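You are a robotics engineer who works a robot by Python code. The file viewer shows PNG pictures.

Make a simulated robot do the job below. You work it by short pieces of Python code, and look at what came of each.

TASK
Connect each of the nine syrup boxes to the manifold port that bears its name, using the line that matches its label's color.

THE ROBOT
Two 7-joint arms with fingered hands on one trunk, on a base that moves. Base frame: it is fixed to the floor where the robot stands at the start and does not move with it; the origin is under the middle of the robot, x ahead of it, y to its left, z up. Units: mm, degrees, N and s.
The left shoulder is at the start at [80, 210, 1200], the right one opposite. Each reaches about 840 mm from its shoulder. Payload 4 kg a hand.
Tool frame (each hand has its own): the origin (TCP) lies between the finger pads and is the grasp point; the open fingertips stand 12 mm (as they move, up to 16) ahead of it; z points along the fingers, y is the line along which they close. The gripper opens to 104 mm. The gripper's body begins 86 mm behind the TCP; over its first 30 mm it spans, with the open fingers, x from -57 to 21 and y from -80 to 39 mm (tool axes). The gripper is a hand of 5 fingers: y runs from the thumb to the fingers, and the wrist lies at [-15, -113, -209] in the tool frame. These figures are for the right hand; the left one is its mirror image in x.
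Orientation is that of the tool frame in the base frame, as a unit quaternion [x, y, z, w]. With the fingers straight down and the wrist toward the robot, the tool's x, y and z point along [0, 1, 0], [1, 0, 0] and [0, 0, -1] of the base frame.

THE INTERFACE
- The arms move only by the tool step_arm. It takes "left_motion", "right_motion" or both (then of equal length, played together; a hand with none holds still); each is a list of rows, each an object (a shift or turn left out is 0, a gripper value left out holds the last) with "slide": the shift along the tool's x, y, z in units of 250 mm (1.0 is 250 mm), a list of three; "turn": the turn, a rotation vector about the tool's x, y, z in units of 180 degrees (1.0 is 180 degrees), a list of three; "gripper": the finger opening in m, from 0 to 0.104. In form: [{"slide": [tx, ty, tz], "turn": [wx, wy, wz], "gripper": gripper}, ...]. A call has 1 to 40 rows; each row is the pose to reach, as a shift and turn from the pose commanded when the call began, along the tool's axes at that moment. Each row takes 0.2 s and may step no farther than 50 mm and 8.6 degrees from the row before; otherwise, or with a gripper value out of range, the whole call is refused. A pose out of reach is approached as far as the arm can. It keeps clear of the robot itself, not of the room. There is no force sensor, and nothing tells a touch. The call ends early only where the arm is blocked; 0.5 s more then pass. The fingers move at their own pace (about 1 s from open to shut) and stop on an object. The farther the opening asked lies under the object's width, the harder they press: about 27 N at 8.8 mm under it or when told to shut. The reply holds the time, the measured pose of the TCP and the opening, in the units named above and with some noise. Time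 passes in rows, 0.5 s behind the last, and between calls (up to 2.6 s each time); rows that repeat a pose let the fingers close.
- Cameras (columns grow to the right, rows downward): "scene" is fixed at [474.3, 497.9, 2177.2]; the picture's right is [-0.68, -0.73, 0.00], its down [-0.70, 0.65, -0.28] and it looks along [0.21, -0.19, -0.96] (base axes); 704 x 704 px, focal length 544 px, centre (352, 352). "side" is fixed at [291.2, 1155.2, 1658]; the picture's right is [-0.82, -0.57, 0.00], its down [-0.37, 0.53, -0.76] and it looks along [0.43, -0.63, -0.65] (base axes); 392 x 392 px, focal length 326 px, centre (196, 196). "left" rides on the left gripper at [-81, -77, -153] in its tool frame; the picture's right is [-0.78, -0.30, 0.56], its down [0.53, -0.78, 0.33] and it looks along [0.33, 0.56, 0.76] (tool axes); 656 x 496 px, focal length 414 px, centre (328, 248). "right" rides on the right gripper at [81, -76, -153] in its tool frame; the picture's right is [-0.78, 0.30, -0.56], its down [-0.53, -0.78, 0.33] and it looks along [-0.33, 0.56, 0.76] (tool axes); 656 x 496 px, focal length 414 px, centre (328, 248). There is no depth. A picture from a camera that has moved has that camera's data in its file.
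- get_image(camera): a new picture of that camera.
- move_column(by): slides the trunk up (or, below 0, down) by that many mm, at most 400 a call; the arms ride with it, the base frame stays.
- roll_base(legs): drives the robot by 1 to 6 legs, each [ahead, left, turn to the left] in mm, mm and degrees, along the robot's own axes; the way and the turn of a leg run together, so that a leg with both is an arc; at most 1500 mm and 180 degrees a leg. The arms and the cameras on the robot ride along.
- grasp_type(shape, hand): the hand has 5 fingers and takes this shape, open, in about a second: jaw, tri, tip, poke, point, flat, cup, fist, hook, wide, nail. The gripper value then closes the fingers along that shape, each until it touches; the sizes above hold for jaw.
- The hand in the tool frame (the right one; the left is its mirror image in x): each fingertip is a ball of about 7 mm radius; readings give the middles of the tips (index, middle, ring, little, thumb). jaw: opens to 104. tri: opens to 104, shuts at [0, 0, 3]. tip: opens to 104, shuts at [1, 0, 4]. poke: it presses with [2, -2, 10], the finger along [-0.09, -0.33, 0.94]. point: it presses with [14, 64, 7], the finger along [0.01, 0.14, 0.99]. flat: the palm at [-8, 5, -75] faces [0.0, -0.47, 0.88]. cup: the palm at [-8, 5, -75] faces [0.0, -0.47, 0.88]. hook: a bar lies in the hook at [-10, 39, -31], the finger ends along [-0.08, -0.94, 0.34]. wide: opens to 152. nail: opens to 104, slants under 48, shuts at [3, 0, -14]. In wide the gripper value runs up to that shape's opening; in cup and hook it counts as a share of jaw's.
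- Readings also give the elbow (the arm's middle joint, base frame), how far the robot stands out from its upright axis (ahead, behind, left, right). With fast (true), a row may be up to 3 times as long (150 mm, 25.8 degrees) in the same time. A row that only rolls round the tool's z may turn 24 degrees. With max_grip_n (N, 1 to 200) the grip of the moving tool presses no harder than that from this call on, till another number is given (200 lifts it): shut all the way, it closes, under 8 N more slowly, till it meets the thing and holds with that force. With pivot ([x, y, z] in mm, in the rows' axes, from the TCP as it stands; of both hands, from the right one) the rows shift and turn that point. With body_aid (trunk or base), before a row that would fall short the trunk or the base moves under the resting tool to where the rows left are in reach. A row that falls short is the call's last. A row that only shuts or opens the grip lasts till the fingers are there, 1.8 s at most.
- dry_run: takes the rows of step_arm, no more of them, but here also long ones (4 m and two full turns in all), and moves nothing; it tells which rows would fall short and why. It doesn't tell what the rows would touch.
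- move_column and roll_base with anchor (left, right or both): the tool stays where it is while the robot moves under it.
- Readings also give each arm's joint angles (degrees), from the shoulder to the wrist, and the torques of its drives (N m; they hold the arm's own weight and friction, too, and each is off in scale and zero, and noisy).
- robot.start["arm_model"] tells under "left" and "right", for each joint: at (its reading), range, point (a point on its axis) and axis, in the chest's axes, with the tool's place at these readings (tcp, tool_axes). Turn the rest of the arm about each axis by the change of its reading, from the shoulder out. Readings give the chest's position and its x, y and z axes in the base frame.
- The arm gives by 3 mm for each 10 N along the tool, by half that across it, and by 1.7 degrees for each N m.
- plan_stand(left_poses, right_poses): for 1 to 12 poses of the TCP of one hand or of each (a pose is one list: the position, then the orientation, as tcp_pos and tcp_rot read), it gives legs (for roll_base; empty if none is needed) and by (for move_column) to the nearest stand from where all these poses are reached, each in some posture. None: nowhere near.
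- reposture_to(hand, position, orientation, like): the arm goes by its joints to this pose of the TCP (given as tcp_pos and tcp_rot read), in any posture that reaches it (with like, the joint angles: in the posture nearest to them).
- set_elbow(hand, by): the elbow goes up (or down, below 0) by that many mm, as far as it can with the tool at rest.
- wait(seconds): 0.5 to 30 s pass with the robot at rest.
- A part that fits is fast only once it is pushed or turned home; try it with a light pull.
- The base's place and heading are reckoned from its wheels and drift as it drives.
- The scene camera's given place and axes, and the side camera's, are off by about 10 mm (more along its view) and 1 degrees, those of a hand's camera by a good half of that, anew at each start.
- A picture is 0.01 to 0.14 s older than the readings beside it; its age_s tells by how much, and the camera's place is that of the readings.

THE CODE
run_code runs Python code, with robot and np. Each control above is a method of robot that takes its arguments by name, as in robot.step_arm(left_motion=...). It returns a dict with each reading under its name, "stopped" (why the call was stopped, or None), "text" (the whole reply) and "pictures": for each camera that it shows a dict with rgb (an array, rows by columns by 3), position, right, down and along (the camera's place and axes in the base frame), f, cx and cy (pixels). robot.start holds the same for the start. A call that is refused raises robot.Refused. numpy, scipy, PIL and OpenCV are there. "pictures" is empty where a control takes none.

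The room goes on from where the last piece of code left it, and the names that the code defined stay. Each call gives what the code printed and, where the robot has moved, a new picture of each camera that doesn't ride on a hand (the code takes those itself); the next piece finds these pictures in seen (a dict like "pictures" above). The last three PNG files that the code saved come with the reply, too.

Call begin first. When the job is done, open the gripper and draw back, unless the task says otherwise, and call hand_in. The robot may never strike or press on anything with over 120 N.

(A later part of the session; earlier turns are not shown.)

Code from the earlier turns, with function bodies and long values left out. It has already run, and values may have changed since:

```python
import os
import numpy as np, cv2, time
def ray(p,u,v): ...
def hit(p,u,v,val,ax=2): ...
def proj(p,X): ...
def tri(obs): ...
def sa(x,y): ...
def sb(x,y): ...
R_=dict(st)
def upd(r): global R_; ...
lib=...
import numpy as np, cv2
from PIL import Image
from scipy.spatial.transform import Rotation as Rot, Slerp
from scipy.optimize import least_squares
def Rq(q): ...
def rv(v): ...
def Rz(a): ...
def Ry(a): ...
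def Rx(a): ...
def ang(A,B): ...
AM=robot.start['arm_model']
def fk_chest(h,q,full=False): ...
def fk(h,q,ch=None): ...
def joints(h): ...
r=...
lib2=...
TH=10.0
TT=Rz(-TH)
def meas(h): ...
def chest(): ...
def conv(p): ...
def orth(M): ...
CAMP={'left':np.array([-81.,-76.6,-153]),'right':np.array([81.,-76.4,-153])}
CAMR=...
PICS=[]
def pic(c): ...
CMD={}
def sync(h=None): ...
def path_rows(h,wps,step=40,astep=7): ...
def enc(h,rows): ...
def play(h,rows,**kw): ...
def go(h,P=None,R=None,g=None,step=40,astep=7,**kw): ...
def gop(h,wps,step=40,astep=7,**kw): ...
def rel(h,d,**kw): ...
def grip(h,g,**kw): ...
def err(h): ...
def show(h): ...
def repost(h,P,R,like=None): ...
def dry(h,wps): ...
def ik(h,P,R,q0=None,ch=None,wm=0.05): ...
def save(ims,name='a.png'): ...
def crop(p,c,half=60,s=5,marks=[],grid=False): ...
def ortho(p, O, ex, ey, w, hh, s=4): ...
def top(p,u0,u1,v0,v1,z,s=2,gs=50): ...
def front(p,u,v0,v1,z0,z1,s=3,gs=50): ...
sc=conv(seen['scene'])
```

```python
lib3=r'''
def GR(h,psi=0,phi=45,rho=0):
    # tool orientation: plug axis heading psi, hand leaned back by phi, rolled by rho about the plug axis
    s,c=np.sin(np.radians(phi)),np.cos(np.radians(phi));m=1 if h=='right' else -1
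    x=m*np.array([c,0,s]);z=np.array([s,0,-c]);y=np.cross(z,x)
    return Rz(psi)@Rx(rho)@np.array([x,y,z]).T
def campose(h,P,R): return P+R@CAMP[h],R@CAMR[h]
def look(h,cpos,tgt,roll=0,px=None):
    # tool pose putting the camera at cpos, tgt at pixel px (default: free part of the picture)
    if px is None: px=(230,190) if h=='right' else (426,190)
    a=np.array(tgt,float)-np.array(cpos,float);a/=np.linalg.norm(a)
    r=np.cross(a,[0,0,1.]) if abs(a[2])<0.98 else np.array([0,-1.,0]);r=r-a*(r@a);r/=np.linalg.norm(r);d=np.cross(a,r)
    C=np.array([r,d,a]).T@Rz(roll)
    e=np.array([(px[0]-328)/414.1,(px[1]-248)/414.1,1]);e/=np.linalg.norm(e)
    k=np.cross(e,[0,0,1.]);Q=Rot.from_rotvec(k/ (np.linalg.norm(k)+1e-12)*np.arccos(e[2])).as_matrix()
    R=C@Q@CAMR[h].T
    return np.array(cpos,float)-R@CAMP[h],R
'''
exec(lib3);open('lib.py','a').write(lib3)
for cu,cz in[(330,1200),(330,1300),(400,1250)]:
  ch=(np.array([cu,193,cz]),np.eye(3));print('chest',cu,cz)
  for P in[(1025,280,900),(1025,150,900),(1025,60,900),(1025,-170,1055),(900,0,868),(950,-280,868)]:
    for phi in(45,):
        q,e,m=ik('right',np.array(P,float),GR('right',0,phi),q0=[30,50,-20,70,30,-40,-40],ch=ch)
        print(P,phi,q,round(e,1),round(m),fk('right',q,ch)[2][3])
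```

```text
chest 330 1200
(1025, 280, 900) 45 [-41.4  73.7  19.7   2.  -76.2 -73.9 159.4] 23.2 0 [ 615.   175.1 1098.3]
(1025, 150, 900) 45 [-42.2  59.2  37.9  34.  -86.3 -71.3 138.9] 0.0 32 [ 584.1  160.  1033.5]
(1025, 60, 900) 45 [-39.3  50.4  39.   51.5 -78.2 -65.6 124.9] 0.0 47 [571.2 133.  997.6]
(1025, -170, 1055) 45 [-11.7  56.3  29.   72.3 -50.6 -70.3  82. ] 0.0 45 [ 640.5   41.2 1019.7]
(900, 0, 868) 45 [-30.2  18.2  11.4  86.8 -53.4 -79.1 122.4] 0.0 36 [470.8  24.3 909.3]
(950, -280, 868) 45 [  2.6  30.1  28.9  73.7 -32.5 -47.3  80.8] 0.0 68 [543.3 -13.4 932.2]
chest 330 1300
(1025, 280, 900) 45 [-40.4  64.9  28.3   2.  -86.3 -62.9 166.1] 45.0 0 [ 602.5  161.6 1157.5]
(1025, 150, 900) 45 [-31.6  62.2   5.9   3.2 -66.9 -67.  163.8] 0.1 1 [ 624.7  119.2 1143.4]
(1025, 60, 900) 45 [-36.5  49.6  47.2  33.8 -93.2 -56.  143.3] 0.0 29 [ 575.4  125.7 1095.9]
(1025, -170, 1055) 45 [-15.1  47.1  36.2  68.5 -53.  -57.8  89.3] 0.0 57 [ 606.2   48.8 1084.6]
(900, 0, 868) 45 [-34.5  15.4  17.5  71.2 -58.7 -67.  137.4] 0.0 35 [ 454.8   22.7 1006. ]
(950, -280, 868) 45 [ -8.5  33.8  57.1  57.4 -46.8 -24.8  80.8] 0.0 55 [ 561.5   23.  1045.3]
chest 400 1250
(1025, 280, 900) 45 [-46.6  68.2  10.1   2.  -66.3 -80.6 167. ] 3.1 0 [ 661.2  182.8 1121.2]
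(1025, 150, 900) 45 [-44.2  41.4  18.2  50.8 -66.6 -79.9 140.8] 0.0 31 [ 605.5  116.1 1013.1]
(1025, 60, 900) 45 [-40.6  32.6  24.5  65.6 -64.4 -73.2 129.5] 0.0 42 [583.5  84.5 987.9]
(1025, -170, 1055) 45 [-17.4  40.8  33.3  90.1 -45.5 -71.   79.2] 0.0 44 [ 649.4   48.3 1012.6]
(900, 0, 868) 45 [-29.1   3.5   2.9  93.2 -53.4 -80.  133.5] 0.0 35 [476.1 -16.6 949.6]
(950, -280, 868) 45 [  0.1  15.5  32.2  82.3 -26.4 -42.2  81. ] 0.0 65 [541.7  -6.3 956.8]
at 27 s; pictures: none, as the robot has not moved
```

```python
r=upd(robot.roll_base(legs=[[130,0,0]]));sync()
print(chest()[0],R_['robot x, y, heading'])
def best_look(h,cpos,tgt,px=None,rolls=range(-180,180,15),n=3):
    out=[]
    for ro in rolls:
        P,R=look(h,cpos,tgt,ro,px);q,e,m=ik(h,P,R)
        if e<1: out.append((np.abs(q-joints(h)).max()+ang(R,CMD[h][1])-min(m,30)*2,ro,P,R,q,m))
    out.sort(key=lambda t:t[0])
    for o in out[:n]: print(h,'roll',o[1],'P',o[2],'q',o[4],'m',round(o[5]),'turn',round(ang(o[3],CMD[h][1])))
    return out
o=best_look('right',(800,20,1080),(1050,150,930),n=8)
o2=best_look('left',(800,380,1100),(1050,230,930),n=8)
```

```text
[ 309.4  193.3 1300.8] [268.8, 244.0, 10.4]
right roll -15 P [943.1  31.1 956.7] q [ 33.5  28.2 -33.4  72.4  59.3 -44.3 -28.7] m 70 turn 37
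right roll -30 P [954.6  25.6 971. ] q [ 33.9  32.4 -36.2  72.2  58.8 -45.7 -38.5] m 69 turn 39
right roll 0 P [931.3  40.7 945.3] q [ 31.5  23.5 -29.1  73.4  58.6 -43.  -18. ] m 71 turn 40
right roll -45 P [964.8  24.5 987.1] q [ 34.5  36.6 -40.5  72.7  57.9 -46.4 -47. ] m 69 turn 46
right roll 15 P [919.8  53.8 937.5] q [ 29.9  19.1 -26.9  74.9  57.6 -40.7  -5.4] m 72 turn 48
right roll -60 P [ 973.1   28.  1003.9] q [ 34.8  40.4 -44.9  73.8  56.3 -46.8 -54.7] m 68 turn 56
right roll 30 P [909.5  69.4 933.8] q [ 25.   14.7 -21.6  77.   54.9 -38.7   8.5] m 70 turn 58
right roll -75 P [ 978.9   35.8 1020.3] q [ 35.2  44.  -50.2  75.5  54.2 -46.8 -61.3] m 68 turn 68
left roll 15 P [938.2 362.6 971.8] q [ 38.7  33.9 -42.4  72.3  63.8 -47.6 -26.2] m 67 turn 37
left roll 30 P [950.4 367.1 985.7] q [ 38.   38.4 -44.4  71.5  64.2 -48.6 -36.8] m 66 turn 40
left roll 0 P [925.4 354.  960.6] q [ 39.   29.  -40.5  73.8  62.3 -46.4 -14.6] m 68 turn 39
left roll 45 P [ 961.1  367.2 1001.5] q [ 37.7  42.8 -47.7  71.5  64.2 -49.  -46.2] m 66 turn 48
left roll -15 P [912.9 341.9 952.9] q [ 39.6  24.2 -40.1  76.1  60.3 -44.6  -1.3] m 67 turn 46
left roll -30 P [901.5 327.1 949.2] q [ 38.2  19.  -37.7  78.9  56.6 -43.4  12.9] m 68 turn 56
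left roll 60 P [ 969.7  362.9 1017.9] q [ 36.   45.6 -48.5  72.4  62.1 -50.4 -55.5] m 65 turn 59
left roll -45 P [892.  310.5 949.9] q [ 33.7  14.  -32.6  82.   51.6 -42.4  28.4] m 65 turn 68
at 29 s; pictures: scene, side
```

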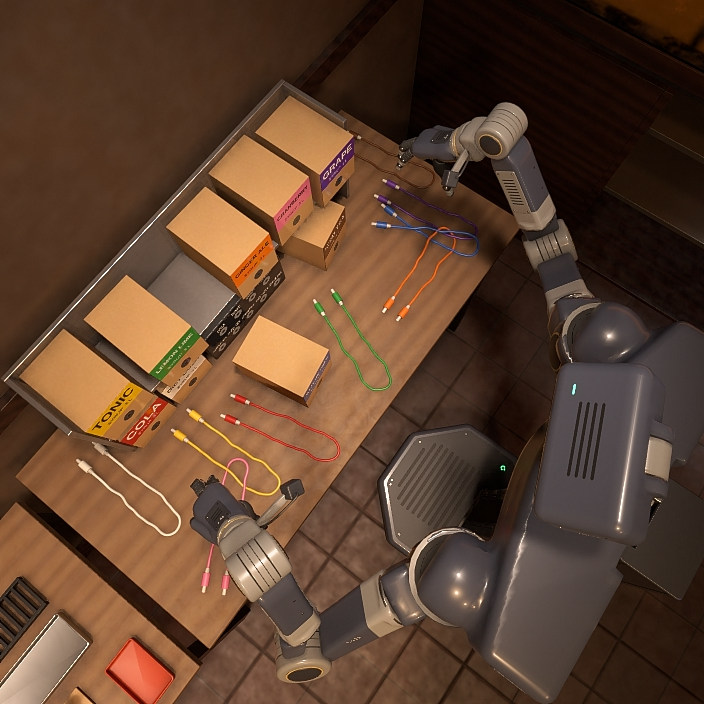

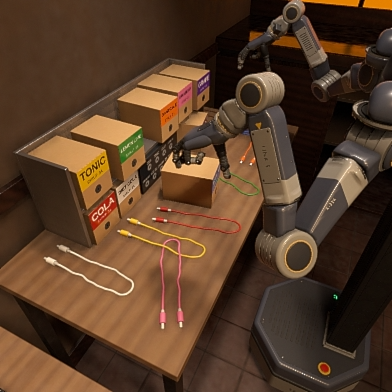

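```python
lib4=r'''
TZ=858.
OBS={'table':((935,175,TZ-25),(305,650,25),0),'rack':((1150,165,1010),(108,455,160),0),'upL':((1100,455,1080),(85,150,75),0),'upR':((1100,-25,1080),(82,225,75),0),
 'sour':((893,232,927),(90,63,70),10),'tea':((1090,-75,927),(90,63,70),17),'table2':((935,1250,TZ-25),(305,400,25),0)}
def hand_spheres(h,g=30):
    m=1 if h=='right' else -1;k=g/2+7
    S=[(9,k,3,7),(-9,k,4,7),(0,-k,3,7),(9,k+12,-20,9),(-9,k+12,-20,9),(9,max(k+12,38),-45,11),(-9,max(k+12,38),-45,11),(0,-k-10,-22,10),(0,max(-k-25,-60),-50,14),
       (-25,22,-35,11),(-42,15,-42,11),(2,12,-80,24),(-36,10,-80,24),(0,-45,-90,25),(-17,-25,-115,42),(-15,-60,-140,42),(-15,-90,-178,42),(-15,-113,-209,52),(81,-76,-153,22),(90,-85,-172,22),(45,-85,-172,15)]
    S=np.array(S,float);S[:,0]*=m;return S
def sdist(X,ob):
    c,hs,a=ob;d=np.abs((X-np.array(c))@Rz(a))-np.array(hs)
    return np.linalg.norm(np.maximum(d,0),axis=1)+np.minimum(d.max(1),0)
def clear(h,P,R,q=None,g=30,skip=(),ch=None):
    S=hand_spheres(h,g);X=S[:,:3]@R.T+P;rad=S[:,3]
    if q is not None:
        pts=fk(h,q,ch)[2];A=np.array([pts[3]+(pts[5]-pts[3])*t for t in np.linspace(0,1,5)]);X=np.vstack([X,A]);rad=np.r_[rad,[62,52,48,48,52]]
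    best=(1e9,None,None)
    for n,ob in OBS.items():
        if n in skip:continue
        d=sdist(X,ob)-rad;i=int(d.argmin())
        if d[i]<best[0]:best=(round(float(d[i]),1),n,i)
    return best
def check(h,wps,g=30,skip=(),v=True):
    q=joints(h);w=(1e9,);wm=1e9;we=0
    for P,R,_ in path_rows(h,wps,40,12):
        q,e,m=ik(h,P,R,q);c=clear(h,P,R,q,g,skip);wm=min(wm,m);we=max(we,e)
        if c[0]<w[0]:w=c+(P,)
    if v:print('check',h,'clear',w,'margin',round(wm),'ikerr',round(we,1),'qend',q)
    return w[0],wm,we
def safe(h,wps,minc=10,g=30,skip=(),**kw):
    c,m,e=check(h,wps,g,skip)
    if c<minc or e>3: raise RuntimeError('path not clear')
    r=gop(h,wps,**kw)
    if r['stopped']: raise RuntimeError('stopped '+str(r['stopped']))
    return r
'''
exec(lib4);open('lib.py','a').write(lib4)
grip('right',20);grip('left',20)
P,R=look('right',(810,30,1070),(1050,150,930),-30)
safe('right',[(P+[-60,-30,120],R),(P,R)]);show('right')
P,R=look('left',(810,400,1080),(1050,230,930),30)
safe('left',[(P+[-60,30,120],R),(P,R)]);show('left')
pr=pic('right');pl=pic('left');save([pl,pr]);save([front(pl,1050,0,340,850,1020),front(pr,1050,0,340,850,1020)],'b.png')
```

```text
check right clear (20.1, 'tea', 10, array([965.4,  33.5, 962.1])) margin 30 ikerr 0.0 qend [ 29.   32.3 -31.8  69.   57.5 -43.5 -39.8]
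right P [965.3  34.7 960.7] err [-0.1  1.2 -1.4] [-0.   0.3  0. ] w 19.3 q [ 32.7  33.3 -38.3  69.4  59.5 -41.4 -38. ] t 36.3
check left clear (17.3, 'upL', 10, array([964. , 372.2, 973.5])) margin 29 ikerr 0.0 qend [ 31.1  37.7 -31.4  62.6  71.  -52.1 -53.7]
left P [963.1 374.5 974.1] err [-1.   2.3  0.6] [0.1 0.1 0.1] w 21.0 q [ 38.7  41.  -45.9  63.6  78.5 -47.2 -51.4] t 39.3
at 39 s; pictures: scene, side, a.png
```

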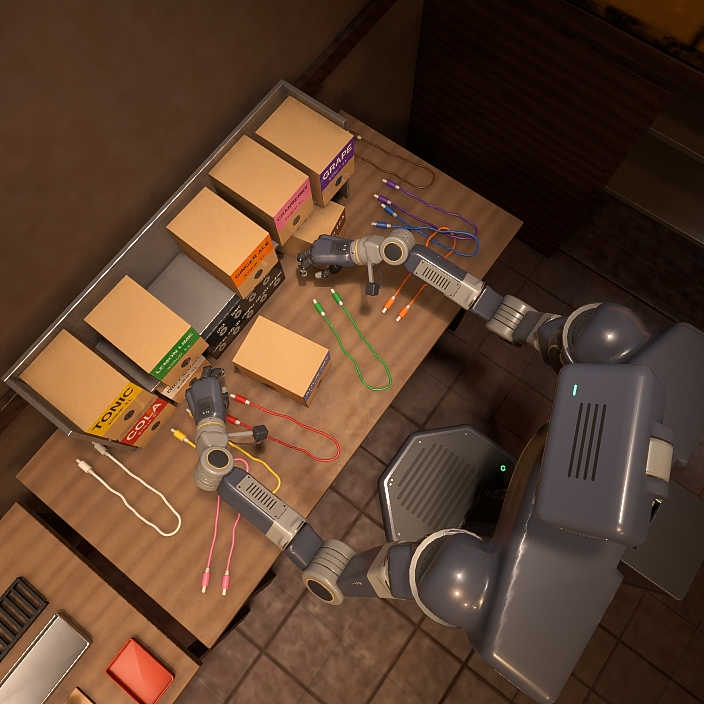

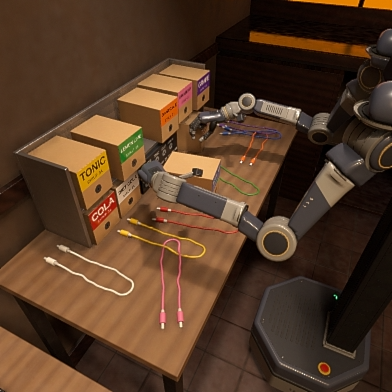

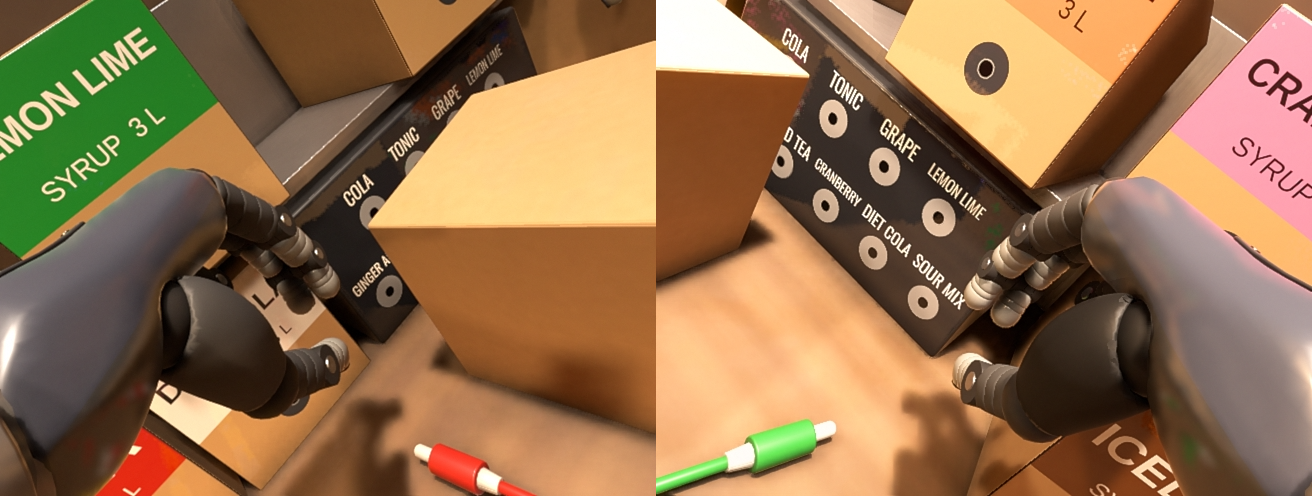

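```python
print([(f,os.path.getmtime(f),os.path.getsize(f)) for f in os.listdir('.')])
save([crop(pr,(282,217),30,7),crop(pr,(330,68),40,5),crop(pr,(120,445),70,3)],'c.png')
save([front(pr,1050,0,340,850,1020)],'d.png')
```

```text
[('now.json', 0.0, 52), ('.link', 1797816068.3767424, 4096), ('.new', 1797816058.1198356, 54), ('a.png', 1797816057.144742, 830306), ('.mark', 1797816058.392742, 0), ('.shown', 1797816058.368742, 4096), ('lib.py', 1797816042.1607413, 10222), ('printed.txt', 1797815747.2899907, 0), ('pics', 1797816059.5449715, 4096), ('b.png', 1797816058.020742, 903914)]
at 39 s; pictures: c.png, d.png
```

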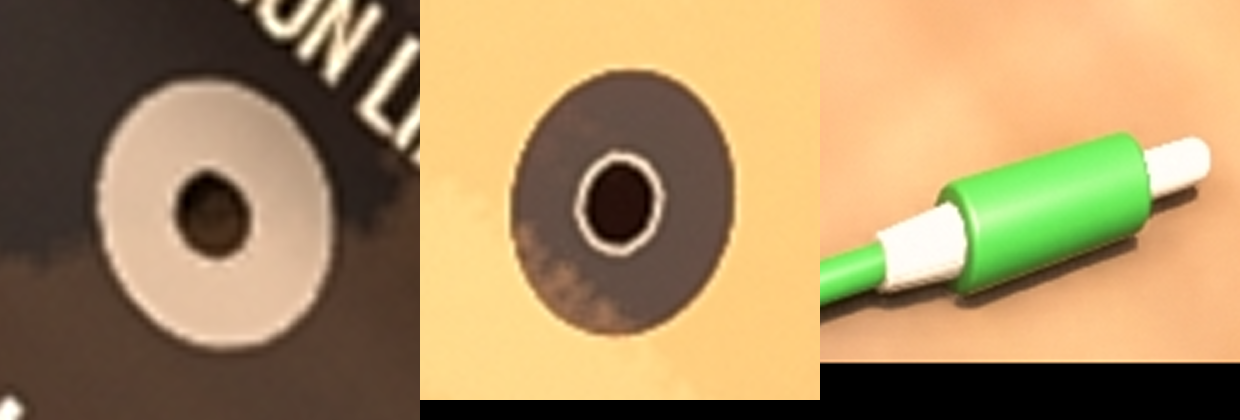

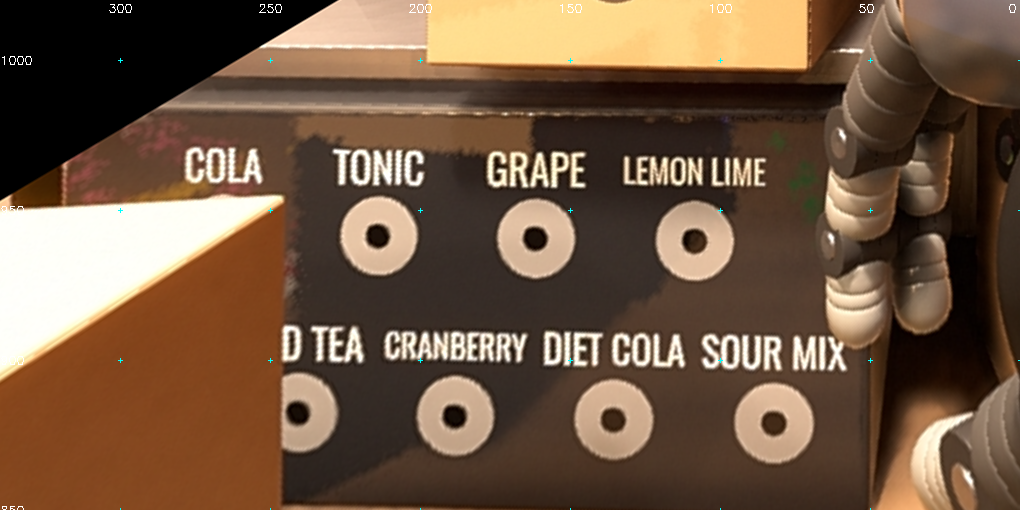

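```python
def try_look(h,cpos,tgt,roll,px=None,minc=25,via=None):
    P,R=look(h,cpos,tgt,roll,px)
    wps=([] if via is None else [(via,R)])+[(P,R)]
    c,m,e=check(h,wps,v=False)
    if c<minc or e>2: print('skip',cpos,roll,c,round(m),round(e,1));return None
    r=gop(h,wps);
    if r['stopped']: raise RuntimeError('stop')
    return pic(h)
CAL={'right':[pr],'left':[pl]}
rel('right',(-50,0,40));rel('left',(-50,0,40))
for cpos,tgt,ro in[((770,60,1110),(1040,100,960),-30),((760,0,1060),(1040,100,960),-75),((780,-100,1080),(1040,50,960),-10),((770,-140,1120),(1040,-80,1000),20),((760,-200,1080),(1040,-100,990),-40),((740,-60,1020),(1040,-20,980),-60),((800,-20,1200),(1040,60,960),-20),((780,120,1220),(1040,60,980),-50)]:
    p=try_look('right',cpos,tgt,ro)
    if p:CAL['right'].append(p)
ims=[p['rgb'][::2,::2] for p in CAL['right']];ims+= [ims[0]*0]*(-len(ims)%3)
save([np.vstack([np.hstack(ims[i:i+3]) for i in range(0,len(ims),3)])],'a.png')
```

```text
skip (780, -100, 1080) -10 21.0 56 0.0
at 54 s; pictures: scene, side, a.png
```

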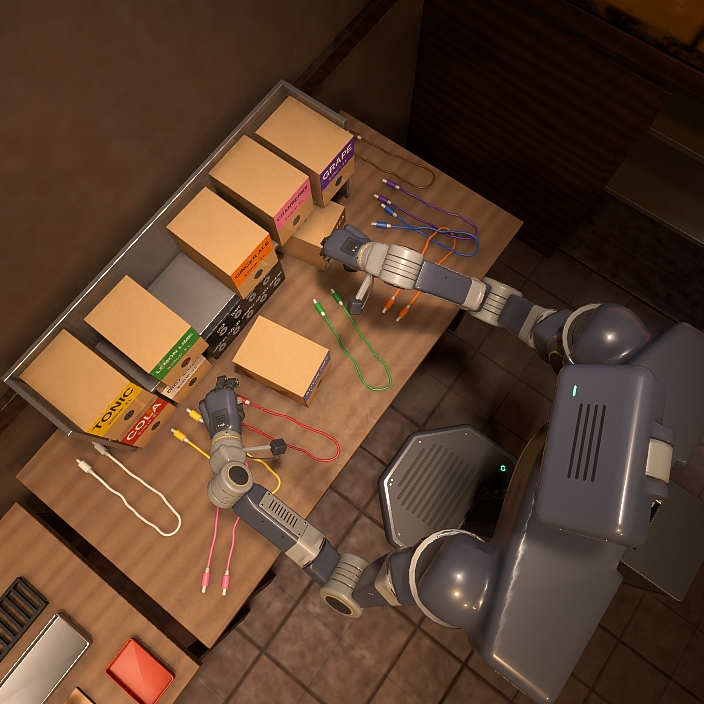

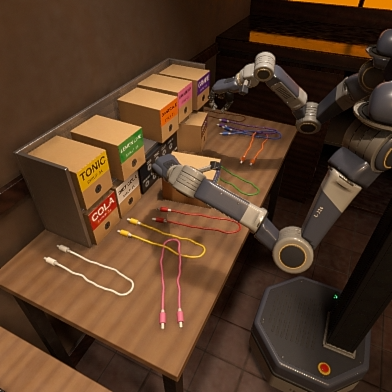

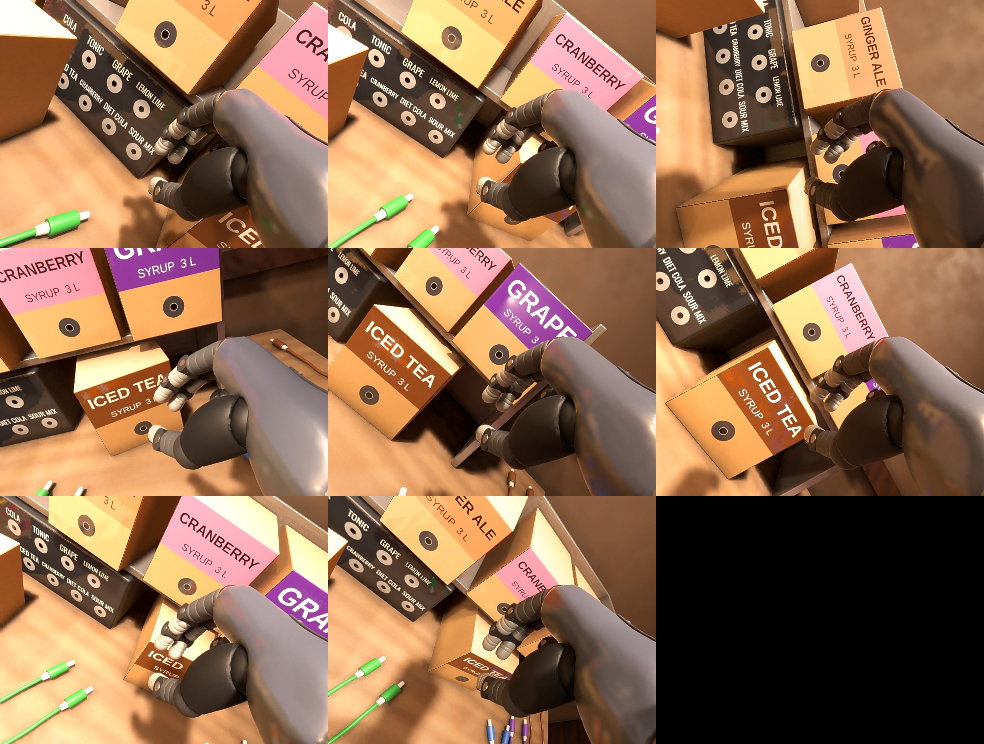

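```python
safe('right',[((820,-150,1100),None)])
for cpos,tgt,ro in[((780,420,1080),(1040,400,970),30),((770,520,1060),(1040,420,970),70),((770,560,1120),(1040,480,980),-10),((780,440,1200),(1040,400,980),20),((800,300,1220),(1040,260,980),50),((830,150,1200),(1040,150,950),40),((800,60,1140),(1040,130,950),70),((800,100,1200),(1040,130,970),10),((760,330,1180),(1040,400,970),60)]:
    p=try_look('left',cpos,tgt,ro,minc=20)
    if p:CAL['left'].append(p)
def sheet(ps,n=3,name='a.png',k=2):
    ims=[cv2.resize(p['rgb'] if isinstance(p,dict) else p,None,fx=1/k,fy=1/k,interpolation=cv2.INTER_AREA) for p in ps];ims+= [ims[0]*0]*(-len(ims)%n)
    save([np.vstack([np.hstack(ims[i:i+n]) for i in range(0,len(ims),n)])],name)
sheet(CAL['left'])
```

```text
check right clear (105.6, 'upR', 6, array([ 872.9,  -13.4, 1099. ])) margin 27 ikerr 0.0 qend [ 70.3  49.9 -61.  111.1  35.5 -80.    9.6]
at 73 s; pictures: scene, side, a.png
```

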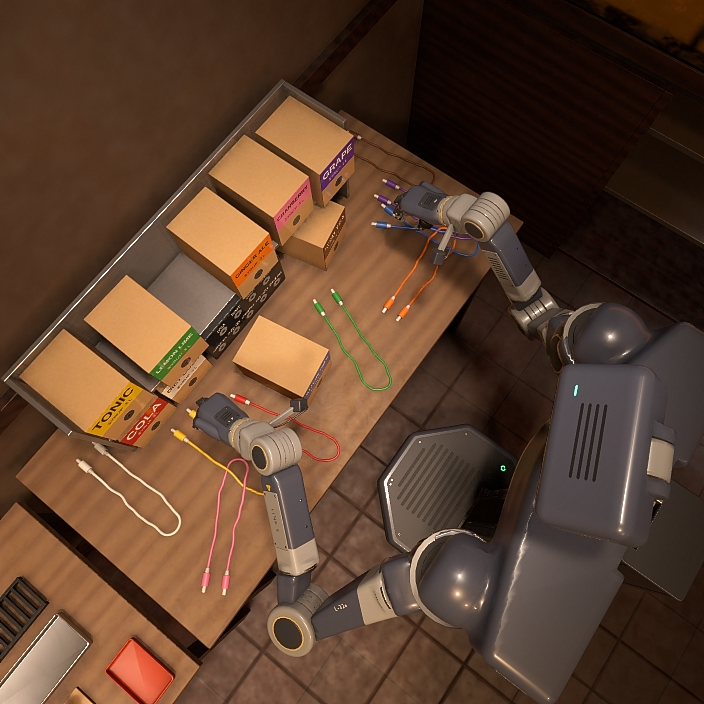

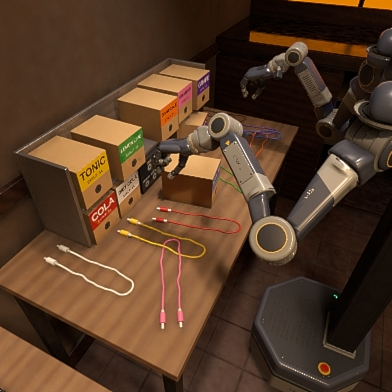

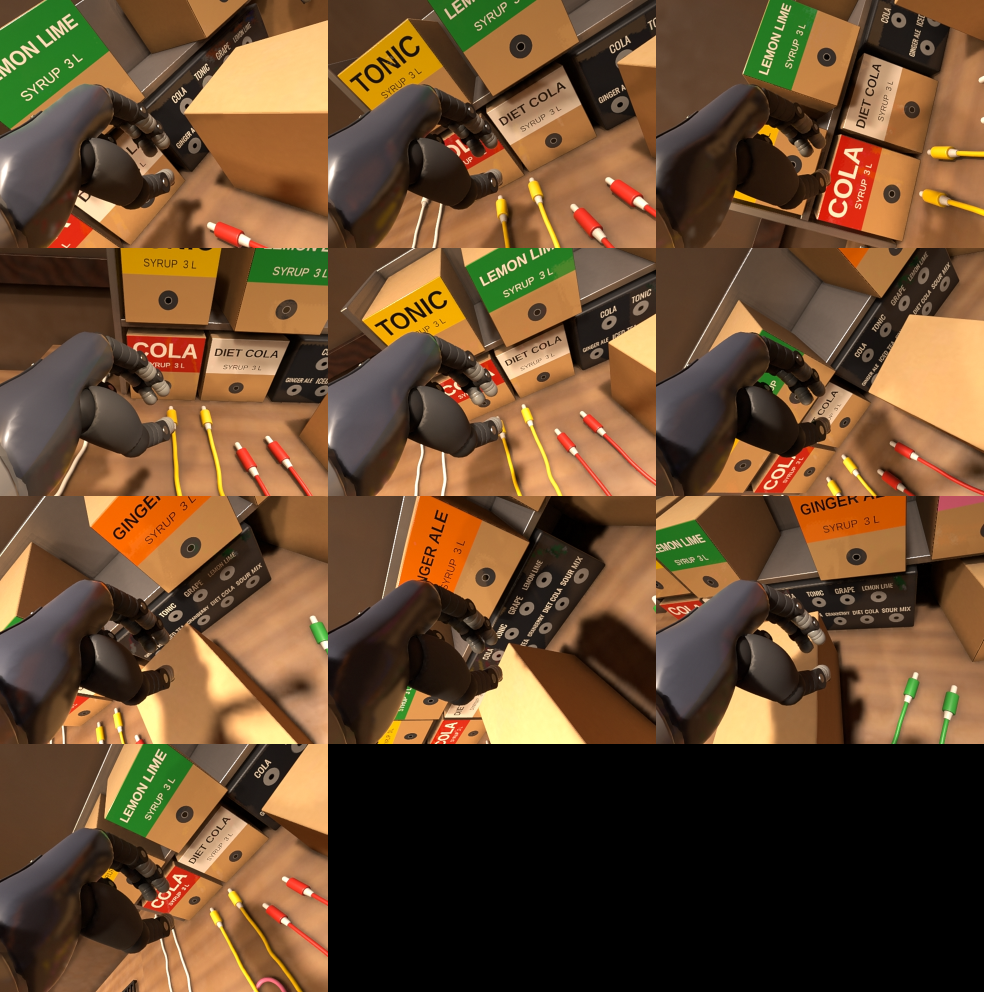

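```python
lib5=r'''
from scipy import ndimage as ndi
def disc(p,X,psi=0,light=True,search=20,r0=13.,dbg=False,minfrac=0.6):
    X=np.array(X,float);ex=Rz(psi)@np.array([0,-1.,0]);ey=np.array([0,0,-1.]);s=4;H=search+20
    c=proj(p,X)
    if (X-p['position'])@p['along']<30 or not(-20<c[0]<676 and -20<c[1]<516): return None
    O=X-ex*H-ey*H;im=ortho(p,O,ex,ey,2*H,2*H,s);g=im.astype(np.float32).mean(2)
    n=int(18*s);a=(np.arange(2*n)+.5-n)/s;rr=np.hypot(*np.meshgrid(a,a))
    T=((rr<r0)&(rr>4)).astype(np.float32) if light else (rr>r0).astype(np.float32)
    M=cv2.matchTemplate(np.log(g+20),cv2.GaussianBlur(T,(0,0),2),cv2.TM_CCOEFF_NORMED)
    _,sc,_,loc=cv2.minMaxLoc(M);cc=np.array([loc[0]+n-.5,loc[1]+n-.5]);r=r0*s
    gs=cv2.GaussianBlur(g,(0,0),1.2);th=np.linspace(0,2*np.pi,90,endpoint=False);D=np.c_[np.cos(th),np.sin(th)]
    for it in range(2):
        t=np.arange(-3*s,3*s+.1,.25)+r;Q=cc+D[:,None,:]*t[None,:,None]
        pr=ndi.map_coordinates(gs,[Q[...,1],Q[...,0]],order=1);dg=np.gradient(pr,axis=1)*(-1 if light else 1)
        k=dg.argmax(1);st=dg.max(1);E=cc+D*t[k][:,None];ok=st>0.3*np.percentile(st,70)
        if ok.sum()<20:return None
        f=least_squares(lambda x:np.hypot(*(E[ok]-x[:2]).T)-x[2],[*cc,r],loss='cauchy',f_scale=1.0);cc=f.x[:2];r=f.x[2]
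    frac=float((np.abs(f.fun)<0.6*s).sum()/90)
    Y=O+ex*(cc[0]+.5)/s+ey*(cc[1]+.5)/s;px=proj(p,Y)
    out=dict(px=px,X=Y,r=r/s,frac=frac,sc=sc)
    if dbg:
        im=im.copy();cv2.circle(im,(int(cc[0]*16),int(cc[1]*16)),int(r*16),(0,255,255),1,cv2.LINE_AA,4);out['im']=im;return out
    return out if frac>minfrac and abs(r/s-r0)<2 and sc>0.5 else None
'''
exec(lib5);open('lib.py','a').write(lib5)
# rough seeds
a=tri([(CAL['right'][0],282,217),(CAL['right'][2],(764-656)*2,69*2)]);print(a)
PORT={}
for n,v in zip(['cola','tonic','grape','lemon'],[266,214,161,108]):PORT['m_'+n]=np.array([1045,v,944.])
for n,v in zip(['ginger','tea','cran','diet','sour'],[293,240,188,135,82]):PORT['m_'+n]=np.array([1045,v,884.])
for n,X in dict(tonic=(941.2,707.2,1055.4),cola=(940.5,705.1,902.7),diet=(964.9,573.9,901),lemon=(949.2,548.7,1054.8),ginger=(996.3,301.2,1057.8),cran=(1038.3,148.3,1058.2),grape=(1047.1,6.4,1058.6)).items():
    PORT['b_'+n]=TT@np.array(X)+[0,0,-14]
PORT['b_tea']=tri([(CAL['right'][4],(369-328)*2,(395-248)*2),(CAL['right'][5],(723-656)*2,(431-248)*2)])[0]
PSI={k:0. for k in PORT};PSI['b_tea']=17.
for k in PORT:print(k,PORT[k])
OB=[]
for h in CAL:
    for p in CAL[h]:
        for k in PORT:
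            d=disc(p,PORT[k],PSI[k],k[0]=='m',search=18)
            if d:OB.append((p,k,d))
for k in PORT:
    o=[(p,*d['px']) for p,kk,d in OB if kk==k]
    if len(o)>1:print(k,*tri(o),[round(d['r'],1) for p,kk,d in OB if kk==k])
```

```text
(array([ 903.8,   66.7, 1011.8]), [7.0, 7.0])
m_cola [1045.  266.  944.]
m_tonic [1045.  214.  944.]
m_grape [1045.  161.  944.]
m_lemon [1045.  108.  944.]
m_ginger [1045.  293.  884.]
m_tea [1045.  240.  884.]
m_cran [1045.  188.  884.]
m_diet [1045.  135.  884.]
m_sour [1045.   82.  884.]
b_tonic [1049.7  533.  1041.4]
b_cola [1048.7  531.1  888.7]
b_diet [1049.9  397.6  887. ]
b_lemon [1030.1  375.5 1040.8]
b_ginger [1033.5  123.6 1043.8]
b_cran [1048.3  -34.3 1044.2]
b_grape [1032.3 -175.5 1044.6]
b_tea [985.  -88.9 882. ]
m_cola [1059.7  277.5  941.6] [9.7, 3.5, 5.7, 5.0, 2.0, 4.4] [np.float64(12.6), np.float64(12.1), np.float64(12.5), np.float64(12.5), np.float64(12.3), np.float64(12.4)]
m_tonic [1060.6  222.6  937.2] [1.7, 4.9, 4.7, 7.2, 9.2, 3.8, 4.3, 7.7, 6.7] [np.float64(12.6), np.float64(12.7), np.float64(12.6), np.float64(12.9), np.float64(12.9), np.float64(12.4), np.float64(12.3), np.float64(12.4), np.float64(12.7)]
m_grape [1060.6  168.2  936.2] [1.8, 5.2, 4.7, 7.4, 9.8, 3.9, 4.6, 8.3, 6.9] [np.float64(12.7), np.float64(12.8), np.float64(12.7), np.float64(12.9), np.float64(13.0), np.float64(12.4), np.float64(12.3), np.float64(12.4), np.float64(12.6)]
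m_lemon [1058.1  113.1  937.3] [2.9, 6.1, 4.3, 5.4, 1.8, 4.5, 7.7, 9.9, 5.1, 5.7, 8.5, 7.3] [np.float64(12.8), np.float64(12.9), np.float64(12.8), np.float64(12.9), np.float64(12.6), np.float64(12.7), np.float64(12.9), np.float64(13.0), np.float64(12.3), np.float64(12.3), np.float64(12.4), np.float64(12.5)]
m_ginger [1011.1  325.8  922.6] [4.2, 3.8, 13.7, 15.2, 8.8] [np.float64(12.2), np.float64(12.4), np.float64(12.5), np.float64(12.5), np.float64(12.5)]
m_tea [1042.3  233.4  888.5] [0.3, 0.3] [np.float64(12.8), np.float64(12.8)]
m_cran [1058.5  194.9  876.8] [2.3, 4.9, 4.2, 7.3, 8.9, 5.9, 9.2, 7.1] [np.float64(12.7), np.float64(12.7), np.float64(12.6), np.float64(12.8), np.float64(12.9), np.float64(12.3), np.float64(12.3), np.float64(12.5)]
m_diet [1055.4  140.1  878. ] [3.1, 5.5, 4.4, 4.8, 7.2, 8.7, 7.2, 9.7, 7.6] [np.float64(12.9), np.float64(12.9), np.float64(12.8), np.float64(13.0), np.float64(13.0), np.float64(13.0), np.float64(12.4), np.float64(12.4), np.float64(12.6)]
m_sour [1057.5   86.   876.1] [3.6, 6.5, 3.9, 6.3, 1.8, 4.0, 8.4, 10.4, 5.9, 6.3, 9.5, 7.3] [np.float64(12.9), np.float64(13.1), np.float64(12.9), np.float64(13.1), np.float64(12.7), np.float64(12.9), np.float64(13.2), np.float64(13.2), np.float64(12.5), np.float64(12.4), np.float64(12.4), np.float64(12.6)]
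b_tonic [1063.8  548.9 1038.6] [3.1, 0.6, 3.4] [np.float64(13.0), np.float64(12.8), np.float64(12.6)]
b_cola [1060.5  546.5  889.1] [3.7, 5.1, 1.4, 2.0, 2.0, 2.5] [np.float64(12.9), np.float64(12.9), np.float64(12.6), np.float64(12.5), np.float64(12.5), np.float64(12.8)]
b_diet [1057.9  416.3  888. ] [0.8, 5.1, 4.3, 3.5, 3.1, 1.7] [np.float64(13.0), np.float64(13.0), np.float64(13.0), np.float64(13.0), np.float64(12.7), np.float64(12.9)]
b_lemon [1037.4  391.9 1039.6] [0.4, 4.9, 4.0, 2.8, 4.7, 3.4, 2.3] [np.float64(13.0), np.float64(13.1), np.float64(13.2), np.float64(13.1), np.float64(12.5), np.float64(12.9), np.float64(13.0)]
b_ginger [1041.4  133.3 1035.2] [2.0, 5.0, 5.1, 5.6, 7.9, 5.9, 7.3, 7.8] [np.float64(13.3), np.float64(13.4), np.float64(13.3), np.float64(13.4), np.float64(13.6), np.float64(13.0), np.float64(12.9), np.float64(13.2)]
b_cran [1044.   -30.9 1035.6] [2.8, 2.7, 1.4, 1.1] [np.float64(13.6), np.float64(13.4), np.float64(13.5), np.float64(13.8)]
b_grape [1031.2 -169.  1033.2] [2.2, 2.2] [np.float64(13.9), np.float64(13.7)]
b_tea [981.7 -87.1 883.6] [3.6, 3.0, 1.5] [np.float64(13.2), np.float64(13.3), np.float64(13.9)]
at 73 s; pictures: none, as the robot has not moved
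```

```python
lib6=r'''
HE={'left':np.zeros(6),'right':np.zeros(6)}   # offset in camera axes: mm, deg
def corr(p,he=None):
    if p['cam'] not in HE: return p
    he=HE[p['cam']] if he is None else he
    if 'raw' not in p: p['raw']=(np.array(p['position']),orth(np.array([p['right'],p['down'],p['along']]).T))
    c,C=p['raw'];q=dict(p);q['position']=c+C@he[:3];C2=C@rv(he[3:6]);q['right'],q['down'],q['along']=C2.T
    if len(he)>6: q['f']=414.1*(1+he[6]/100)
    return q
def pic(c):
    p=conv(robot.get_image(camera=c)['pictures'][c]);p['cam']=c;p['id']=len(PICS);p=corr(p)
    if c in HE:
        cc,C=p['raw'];R=C@CAMR[c].T;p['tool']=(cc-R@CAMP[c],R)
    PICS.append(p);return p
'''
exec(lib6);open('lib.py','a').write(lib6)
def ba(OB,nhe=6,verbose=True):
    keys=[k for k in PORT if sum(kk==k for _,kk,_ in OB)>1];ob=[o for o in OB if o[1] in keys]
    x0=np.r_[np.zeros(2*nhe),np.concatenate([PORT[k] for k in keys])]
    def f(x):
        he={'left':x[:nhe],'right':x[nhe:2*nhe]};X={k:x[2*nhe+3*i:2*nhe+3*i+3] for i,k in enumerate(keys)};cache={};r=[]
        for p,k,d in ob:
            if p['id'] not in cache:cache[p['id']]=corr(p,he[p['cam']])
            r.append(proj(cache[p['id']],X[k])-d['px'])
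        return np.r_[np.concatenate(r),x[:2*nhe]/np.tile([8,8,8,1,1,1,1][:nhe],2)]
    s=least_squares(f,x0,loss='soft_l1',f_scale=1.5)
    res=s.fun[:2*len(ob)].reshape(-1,2);cov=np.linalg.inv(s.jac.T@s.jac)
    if verbose:
        print('rms',np.sqrt((res**2).mean()),'med',np.median(np.linalg.norm(res,axis=1)));print(np.round(s.x[:2*nhe],2).tolist());print(np.round(np.sqrt(np.diag(cov))[:2*nhe],2).tolist())
        for i in sorted(set(p['id'] for p,_,_ in ob)):
            rr=np.array([r for (p,_,_),r in zip(ob,res) if p['id']==i]);print(i,PICS[i]['cam'],len(rr),rr.mean(0),rr.std(0))
    return s.x[:nhe],s.x[nhe:2*nhe],{k:s.x[2*nhe+3*i:2*nhe+3*i+3] for i,k in enumerate(keys)}
OB=[o for o in OB if o[1] not in('m_ginger','m_tea')]
hl,hr,X=ba(OB)
for k in X:print(k,X[k])
```

```text
rms 0.8680787803728915 med 0.9266464930911129
[3.37, -0.0, -11.04, -0.28, 0.36, -0.09, 0.26, -0.97, -3.83, 0.87, -0.13, -0.35]
[1.07, 1.2, 0.93, 0.19, 0.16, 0.1, 1.08, 1.24, 1.24, 0.2, 0.2, 0.1]
0 right 7 [-0.4  0.5] [0.1 0.2]
1 left 1 [0.6 0.8] [0. 0.]
2 right 7 [-0.6 -0.9] [0.3 0.4]
3 right 7 [0.5 1.1] [0.4 0.4]
4 right 6 [0.1 1. ] [0.3 0.3]
5 right 5 [0.3 1.5] [0.2 0.8]
6 right 4 [ 1.5 -1.5] [0.5 1.1]
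7 right 9 [-0.1 -0.6] [0.1 0.4]
8 right 7 [-0.3 -0.9] [0.2 0.2]
9 left 2 [-0.6  0.4] [0.2 0.2]
10 left 4 [-1.2 -0.3] [0.7 0.5]
11 left 3 [-0.6  1.1] [0.3 0.4]
12 left 4 [ 0.4 -0.9] [0.4 0.3]
13 left 8 [ 0.2 -0.9] [0.2 0.3]
14 left 8 [0.3 0. ] [0.2 0.3]
15 left 10 [ 0.3 -0.4] [0.3 0.5]
16 left 8 [-0.5  1.5] [0.7 0.9]
17 left 4 [0.2 0.7] [0.3 0.2]
m_cola [1050.9  274.5  942.9]
m_tonic [1050.3  220.   943.6]
m_grape [1050.1  166.2  943.3]
m_lemon [1049.3  112.3  943.3]
m_cran [1049.1  192.8  884.4]
m_diet [1049.   139.1  884. ]
m_sour [1048.9   85.4  883. ]
b_tonic [1052.2  544.5 1040.8]
b_cola [1052.5  545.6  885. ]
b_diet [1050.8  411.4  885.2]
b_lemon [1031.1  386.7 1039.9]
b_ginger [1034.2  132.8 1039.8]
b_cran [1046.5  -26.2 1039.4]
b_grape [1024.  -167.3 1040.1]
b_tea [986.5 -84.  882.1]
at 73 s; pictures: none, as the robot has not moved
```

```python
hl7,hr7,X7=ba(OB,7)
HE['left']=hl;HE['right']=hr;PORT.update(X)
PORT['m_tea']=PORT['m_cran']+[0.3,54,0];PORT['m_ginger']=PORT['m_cran']+[0.6,108,0]
for h in CAL: CAL[h]=[corr(p) for p in CAL[h]]
for i in range(len(PICS)):PICS[i]=corr(PICS[i])
save([top(PICS[i],880,1000,-30,110,853,s=4,gs=20) for i in(7,16)],'a.png')
save([top(PICS[i],880,1040,340,560,853,s=3,gs=20) for i in(11,12)],'c.png')
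```

```text
rms 0.8588116445600372 med 0.9082438043315809
[3.55, 0.04, -8.19, -0.28, 0.34, -0.1, -0.81, -0.52, -1.04, -1.82, 0.86, 0.02, -0.37, -0.79]
[1.07, 1.18, 2.78, 0.18, 0.16, 0.1, 0.75, 1.3, 1.24, 2.62, 0.2, 0.25, 0.1, 0.91]
0 right 7 [-0.3  0.5] [0.1 0.2]
1 left 1 [0.6 0.8] [0. 0.]
2 right 7 [-0.6 -0.9] [0.4 0.4]
3 right 7 [0.5 1.2] [0.4 0.5]
4 right 6 [0.1 0.9] [0.3 0.3]
5 right 5 [0.3 1.5] [0.3 0.8]
6 right 4 [ 1.4 -1.5] [0.5 1. ]
7 right 9 [-0.1 -0.6] [0.1 0.4]
8 right 7 [-0.3 -0.9] [0.2 0.3]
9 left 2 [-0.6  0.3] [0.2 0.3]
10 left 4 [-1.1 -0.4] [0.7 0.5]
11 left 3 [-0.6  1. ] [0.3 0.4]
12 left 4 [ 0.3 -0.9] [0.4 0.3]
13 left 8 [ 0.2 -0.8] [0.2 0.3]
14 left 8 [ 0.3 -0. ] [0.2 0.3]
15 left 10 [ 0.3 -0.4] [0.3 0.5]
16 left 8 [-0.5  1.6] [0.8 0.9]
17 left 4 [0.2 0.7] [0.4 0.1]
at 73 s; pictures: a.png, c.png
```

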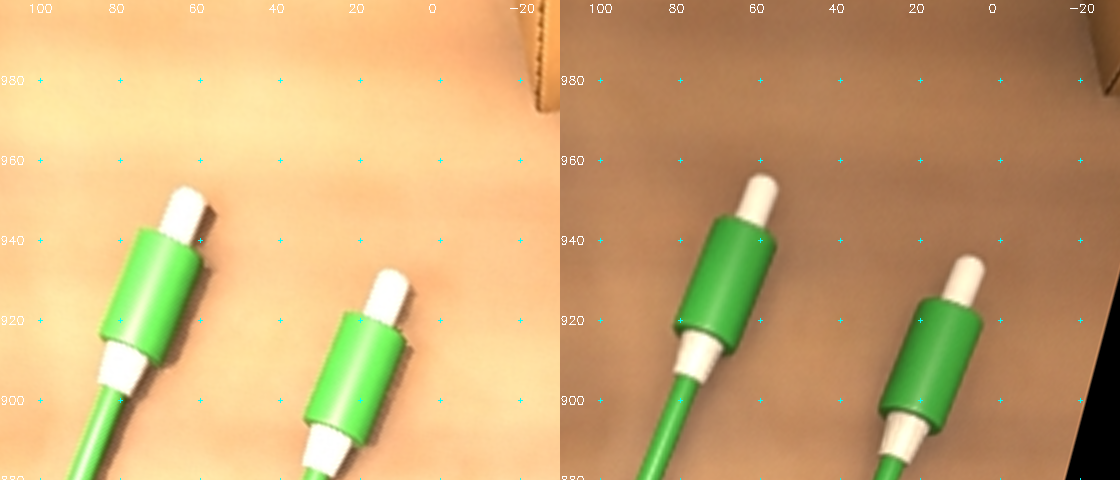

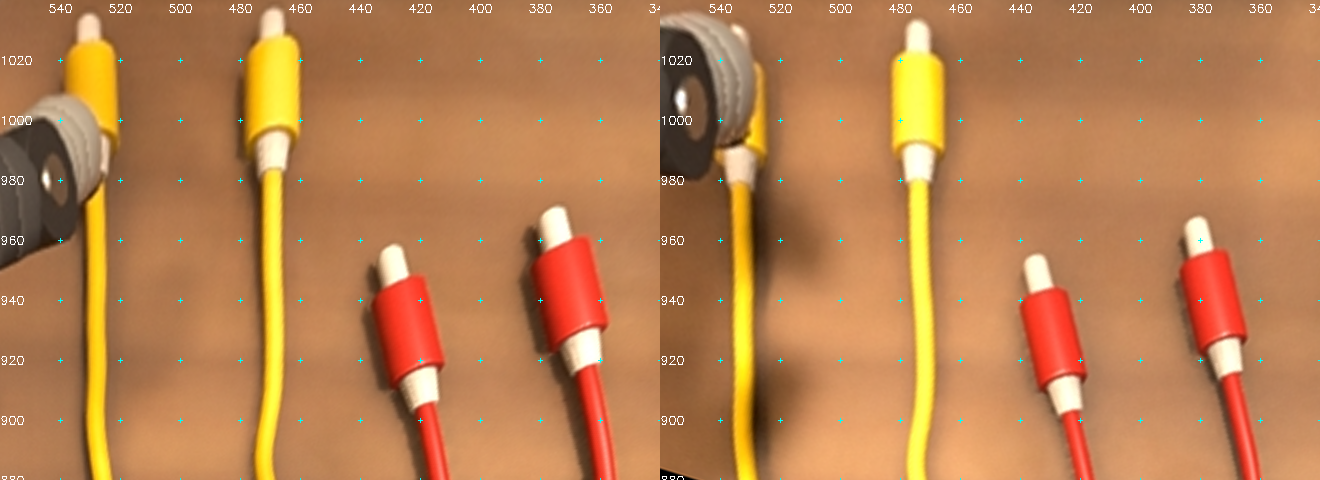

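```python
lib7=r'''
DIM=dict(hb=14.5,rb=8.,ln=14.,rn=3.8,lt=12.,rt0=5.5,rt1=4.)
def axis_of(psi,pit):
    a,b=np.radians(psi),np.radians(pit);return np.stack([np.cos(a)*np.cos(b),np.sin(a)*np.cos(b),np.sin(b)],-1)
def contour(p,O,A,D=None):
    # O,A: (N,3). returns pixel points (N,M,2), normals (N,M,2), class (M,), valid (N,M)
    D=D or DIM;hb,rb,ln,rn,lt=D['hb'],D['rb'],D['ln'],D['rn'],D['lt']
    d=O-p['position'];da=(d*A).sum(1);dp=d-da[:,None]*A;L=np.linalg.norm(dp,axis=1);e1=dp/L[:,None];e2=np.cross(A,e1)
    prof=[(s,rb,0,0) for s in np.linspace(-hb+1.5,hb-1.5,10)]+[(s,rn,0,1) for s in np.linspace(hb+1.5,hb+ln-3,7)]+[(-hb-t*lt,D['rt0']+(D['rt1']-D['rt0'])*t,(D['rt0']-D['rt1'])/lt,2) for t in np.linspace(.2,.9,5)]
    X=[];N=[];C=[];V=[];one=np.ones(len(O),bool)
    def hidden(s,lat,r_edge):   # is a thin part at s covered by the body?
        slope=(s+da)/L;ov=np.abs(slope)*np.sqrt(max(rb*rb-lat*lat,0))
        return (np.sign(s)*slope>0)&(abs(s)-hb<ov+0.5)
    for s,r,sl,c in prof:
        ct=np.clip((sl*(s+da)-r)/L,-1,1);st=np.sqrt(1-ct*ct)
        for sg in(1,-1):
            er=e1*ct[:,None]+sg*e2*st[:,None];X.append(O+s*A+r*er);N.append(er-sl*A);C.append(c);V.append(one if c==0 else ~hidden(s,r,r))
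    for s,sg,rr in((hb,1,rn),(-hb,-1,D['rt0'])):
        w=np.sign(sg*(s+da))   # +1: this end faces away
        for t in np.radians([-62,-50,50,62] if sg<0 else [-62,-50,-38,38,50,62]):
            er=-w[:,None]*e1*np.cos(t)+e2*np.sin(t);X.append(O+(s-sg*.3)*A+(rb-.3)*er)
            v=d+s*A;v=v/np.linalg.norm(v,axis=1)[:,None];tg=np.cross(A,er);n=np.cross(tg,v);n*=np.sign((n*(A*sg+er*.2)).sum(1))[:,None]
            N.append(n);C.append(0);V.append(one)
    c0=O+(hb+ln-rn)*A;v=c0-p['position'];v/=np.linalg.norm(v,axis=1)[:,None];f=A-v*(A*v).sum(1)[:,None];f/=np.linalg.norm(f,axis=1)[:,None]
    for t in np.radians([-60,-40,-20,0,20,40,60]):
        n=f*np.cos(t)+e2*np.sin(t);X.append(c0+n*rn*(1+0.12*abs(np.sin(2*t))));N.append(n);C.append(1);V.append(one)
    X=np.stack(X,1);N=np.stack(N,1);N/=np.linalg.norm(N,axis=2)[...,None]
    def pj(X):
        q=X-p['position'];z=q@p['along'];return np.stack([p['cx']+p['f']*(q@p['right'])/z,p['cy']+p['f']*(q@p['down'])/z],-1)
    U=pj(X);n=pj(X+N*.3)-U;n/=np.linalg.norm(n,axis=2)[...,None]+1e-9
    return U,n,np.array(C),np.stack(V,1)
def samp(im,U):
    return cv2.remap(im,U[...,0].astype(np.float32),U[...,1].astype(np.float32),cv2.INTER_LINEAR,borderMode=cv2.BORDER_REPLICATE)
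def feat(p,sig):
    k=('ft',sig)
    if k not in p:
        im=cv2.GaussianBlur(p['rgb'].astype(np.float32),(0,0),sig);l=np.log(im+25);m=l.mean(2,keepdims=True)
        p[k]=np.ascontiguousarray(np.concatenate([(l-m)*2.5,m*0.8],2))
    return p[k]
def pscore(p,O,A,sig,D=None,wt=(1,1.3,.7)):
    U,n,C,V=contour(p,O,A,D);F=feat(p,sig);h=max(1.0,sig*1.4)
    a=samp(F,U-n*h);b=samp(F,U+n*h);g=np.linalg.norm(a-b,axis=2)
    w=np.ones_like(g)
    body=np.median(a[:,C==0,:3],axis=1);w[:,C==0]=np.exp(-(np.linalg.norm(a[:,C==0,:3]-body[:,None],axis=2)/(0.35+0.35*np.linalg.norm(body,axis=1))[:,None])**2)
    k=C>0;sa=np.linalg.norm(a[:,k,:3],axis=2);sb=np.linalg.norm(b[:,k,:3],axis=2)
    w[:,k]=np.exp(-(sa/0.9)**2)*np.where((a[:,k,3]-sa*.3)>(b[:,k,3]-sb*.3),1,0.1)
    ins=(U[...,0]>1)&(U[...,0]<p['rgb'].shape[1]-2)&(U[...,1]>1)&(U[...,1]<p['rgb'].shape[0]-2)
    return (g/(g+0.5)*w*V*ins*np.array(wt)[C]).sum(1)/len(C)
def fitplug(ps,x0,sd,seed=0,n=500,its=14,prior=0.004,extra=None):
    # x=(u,v,z,psi,pitch) of the body's middle
    rng=np.random.default_rng(seed);x0=np.array(x0,float);sd0=np.array(sd,float);mu=x0.copy();Cv=np.diag(sd0**2+1e-8);el=x0[None]
    for it in range(its):
        X=np.vstack([rng.multivariate_normal(mu,Cv,n*(3 if it==0 else 1)),el]);sig=2.0 if it<3 else(1.2 if it<7 else .7)
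        A=axis_of(X[:,3],X[:,4]);S=sum(pscore(p,X[:,:3],A,sig) for p in ps)/len(ps)
        T=S-prior*(((X-x0)/(sd0+1e-3))**2).sum(1)
        if extra: T=T-extra(X,A)
        i=np.argsort(-T)[:30];el=X[i];mu=el[:15].mean(0);Cv=np.cov(el.T)*1.3+np.diag((sd0*0.02)**2+1e-9)
    return mu,float(S[i[0]])
def overlay(p,x,half=None,size=360,marks=[],c=None):
    O=np.array(x[:3])[None];A=axis_of(x[3],x[4])[None];U,n,C,V=contour(p,O,A);c=proj(p,O[0]) if c is None else c
    if half is None: half=int(42*p['f']/((O[0]-p['position'])@p['along']))
    s=size/(2*half);x0,y0=c[0]-half,c[1]-half;M=np.array([[s,0,-x0*s],[0,s,-y0*s]])
    o=cv2.warpAffine(p['rgb'],M,(size,size),flags=cv2.INTER_CUBIC)
    for u,v in zip(U[0],V[0]):
        if v:q=M@[*u,1];cv2.circle(o,(int(q[0]*16),int(q[1]*16)),20,(0,255,255),-1,cv2.LINE_AA,4)
    for m in marks:
        q=M@[m[0],m[1],1];cv2.drawMarker(o,(int(round(q[0])),int(round(q[1]))),tuple(m[2]) if len(m)>2 else (255,0,255),cv2.MARKER_CROSS,11,1)
    return o
'''
exec(lib7);open('lib.py','a').write(lib7)
t=time.time()
ps=[PICS[i] for i in(0,2,7,16,8)]
x,s=fitplug(ps,(928,68,850,-18,0),(3,3,4,4,0.01));print(x,s,time.time()-t)
ps2=[PICS[i] for i in(9,11,12,17)]
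x2,s=fitplug(ps2,(942,374,850,10,0),(3,3,4,4,0.01));print(x2,s)
save([np.vstack([np.hstack([overlay(p,x,size=320) for p in ps[:4]]),np.hstack([overlay(p,x2,size=320) for p in ps2])])],'a.png')
```

```text
[924.3  71.6 857.9 -21.6  -0. ] 0.3806899414044523 2.925837516784668
[937.  374.8 858.9  12.9  -0. ] 0.3935682113981769
at 73 s; pictures: a.png
```

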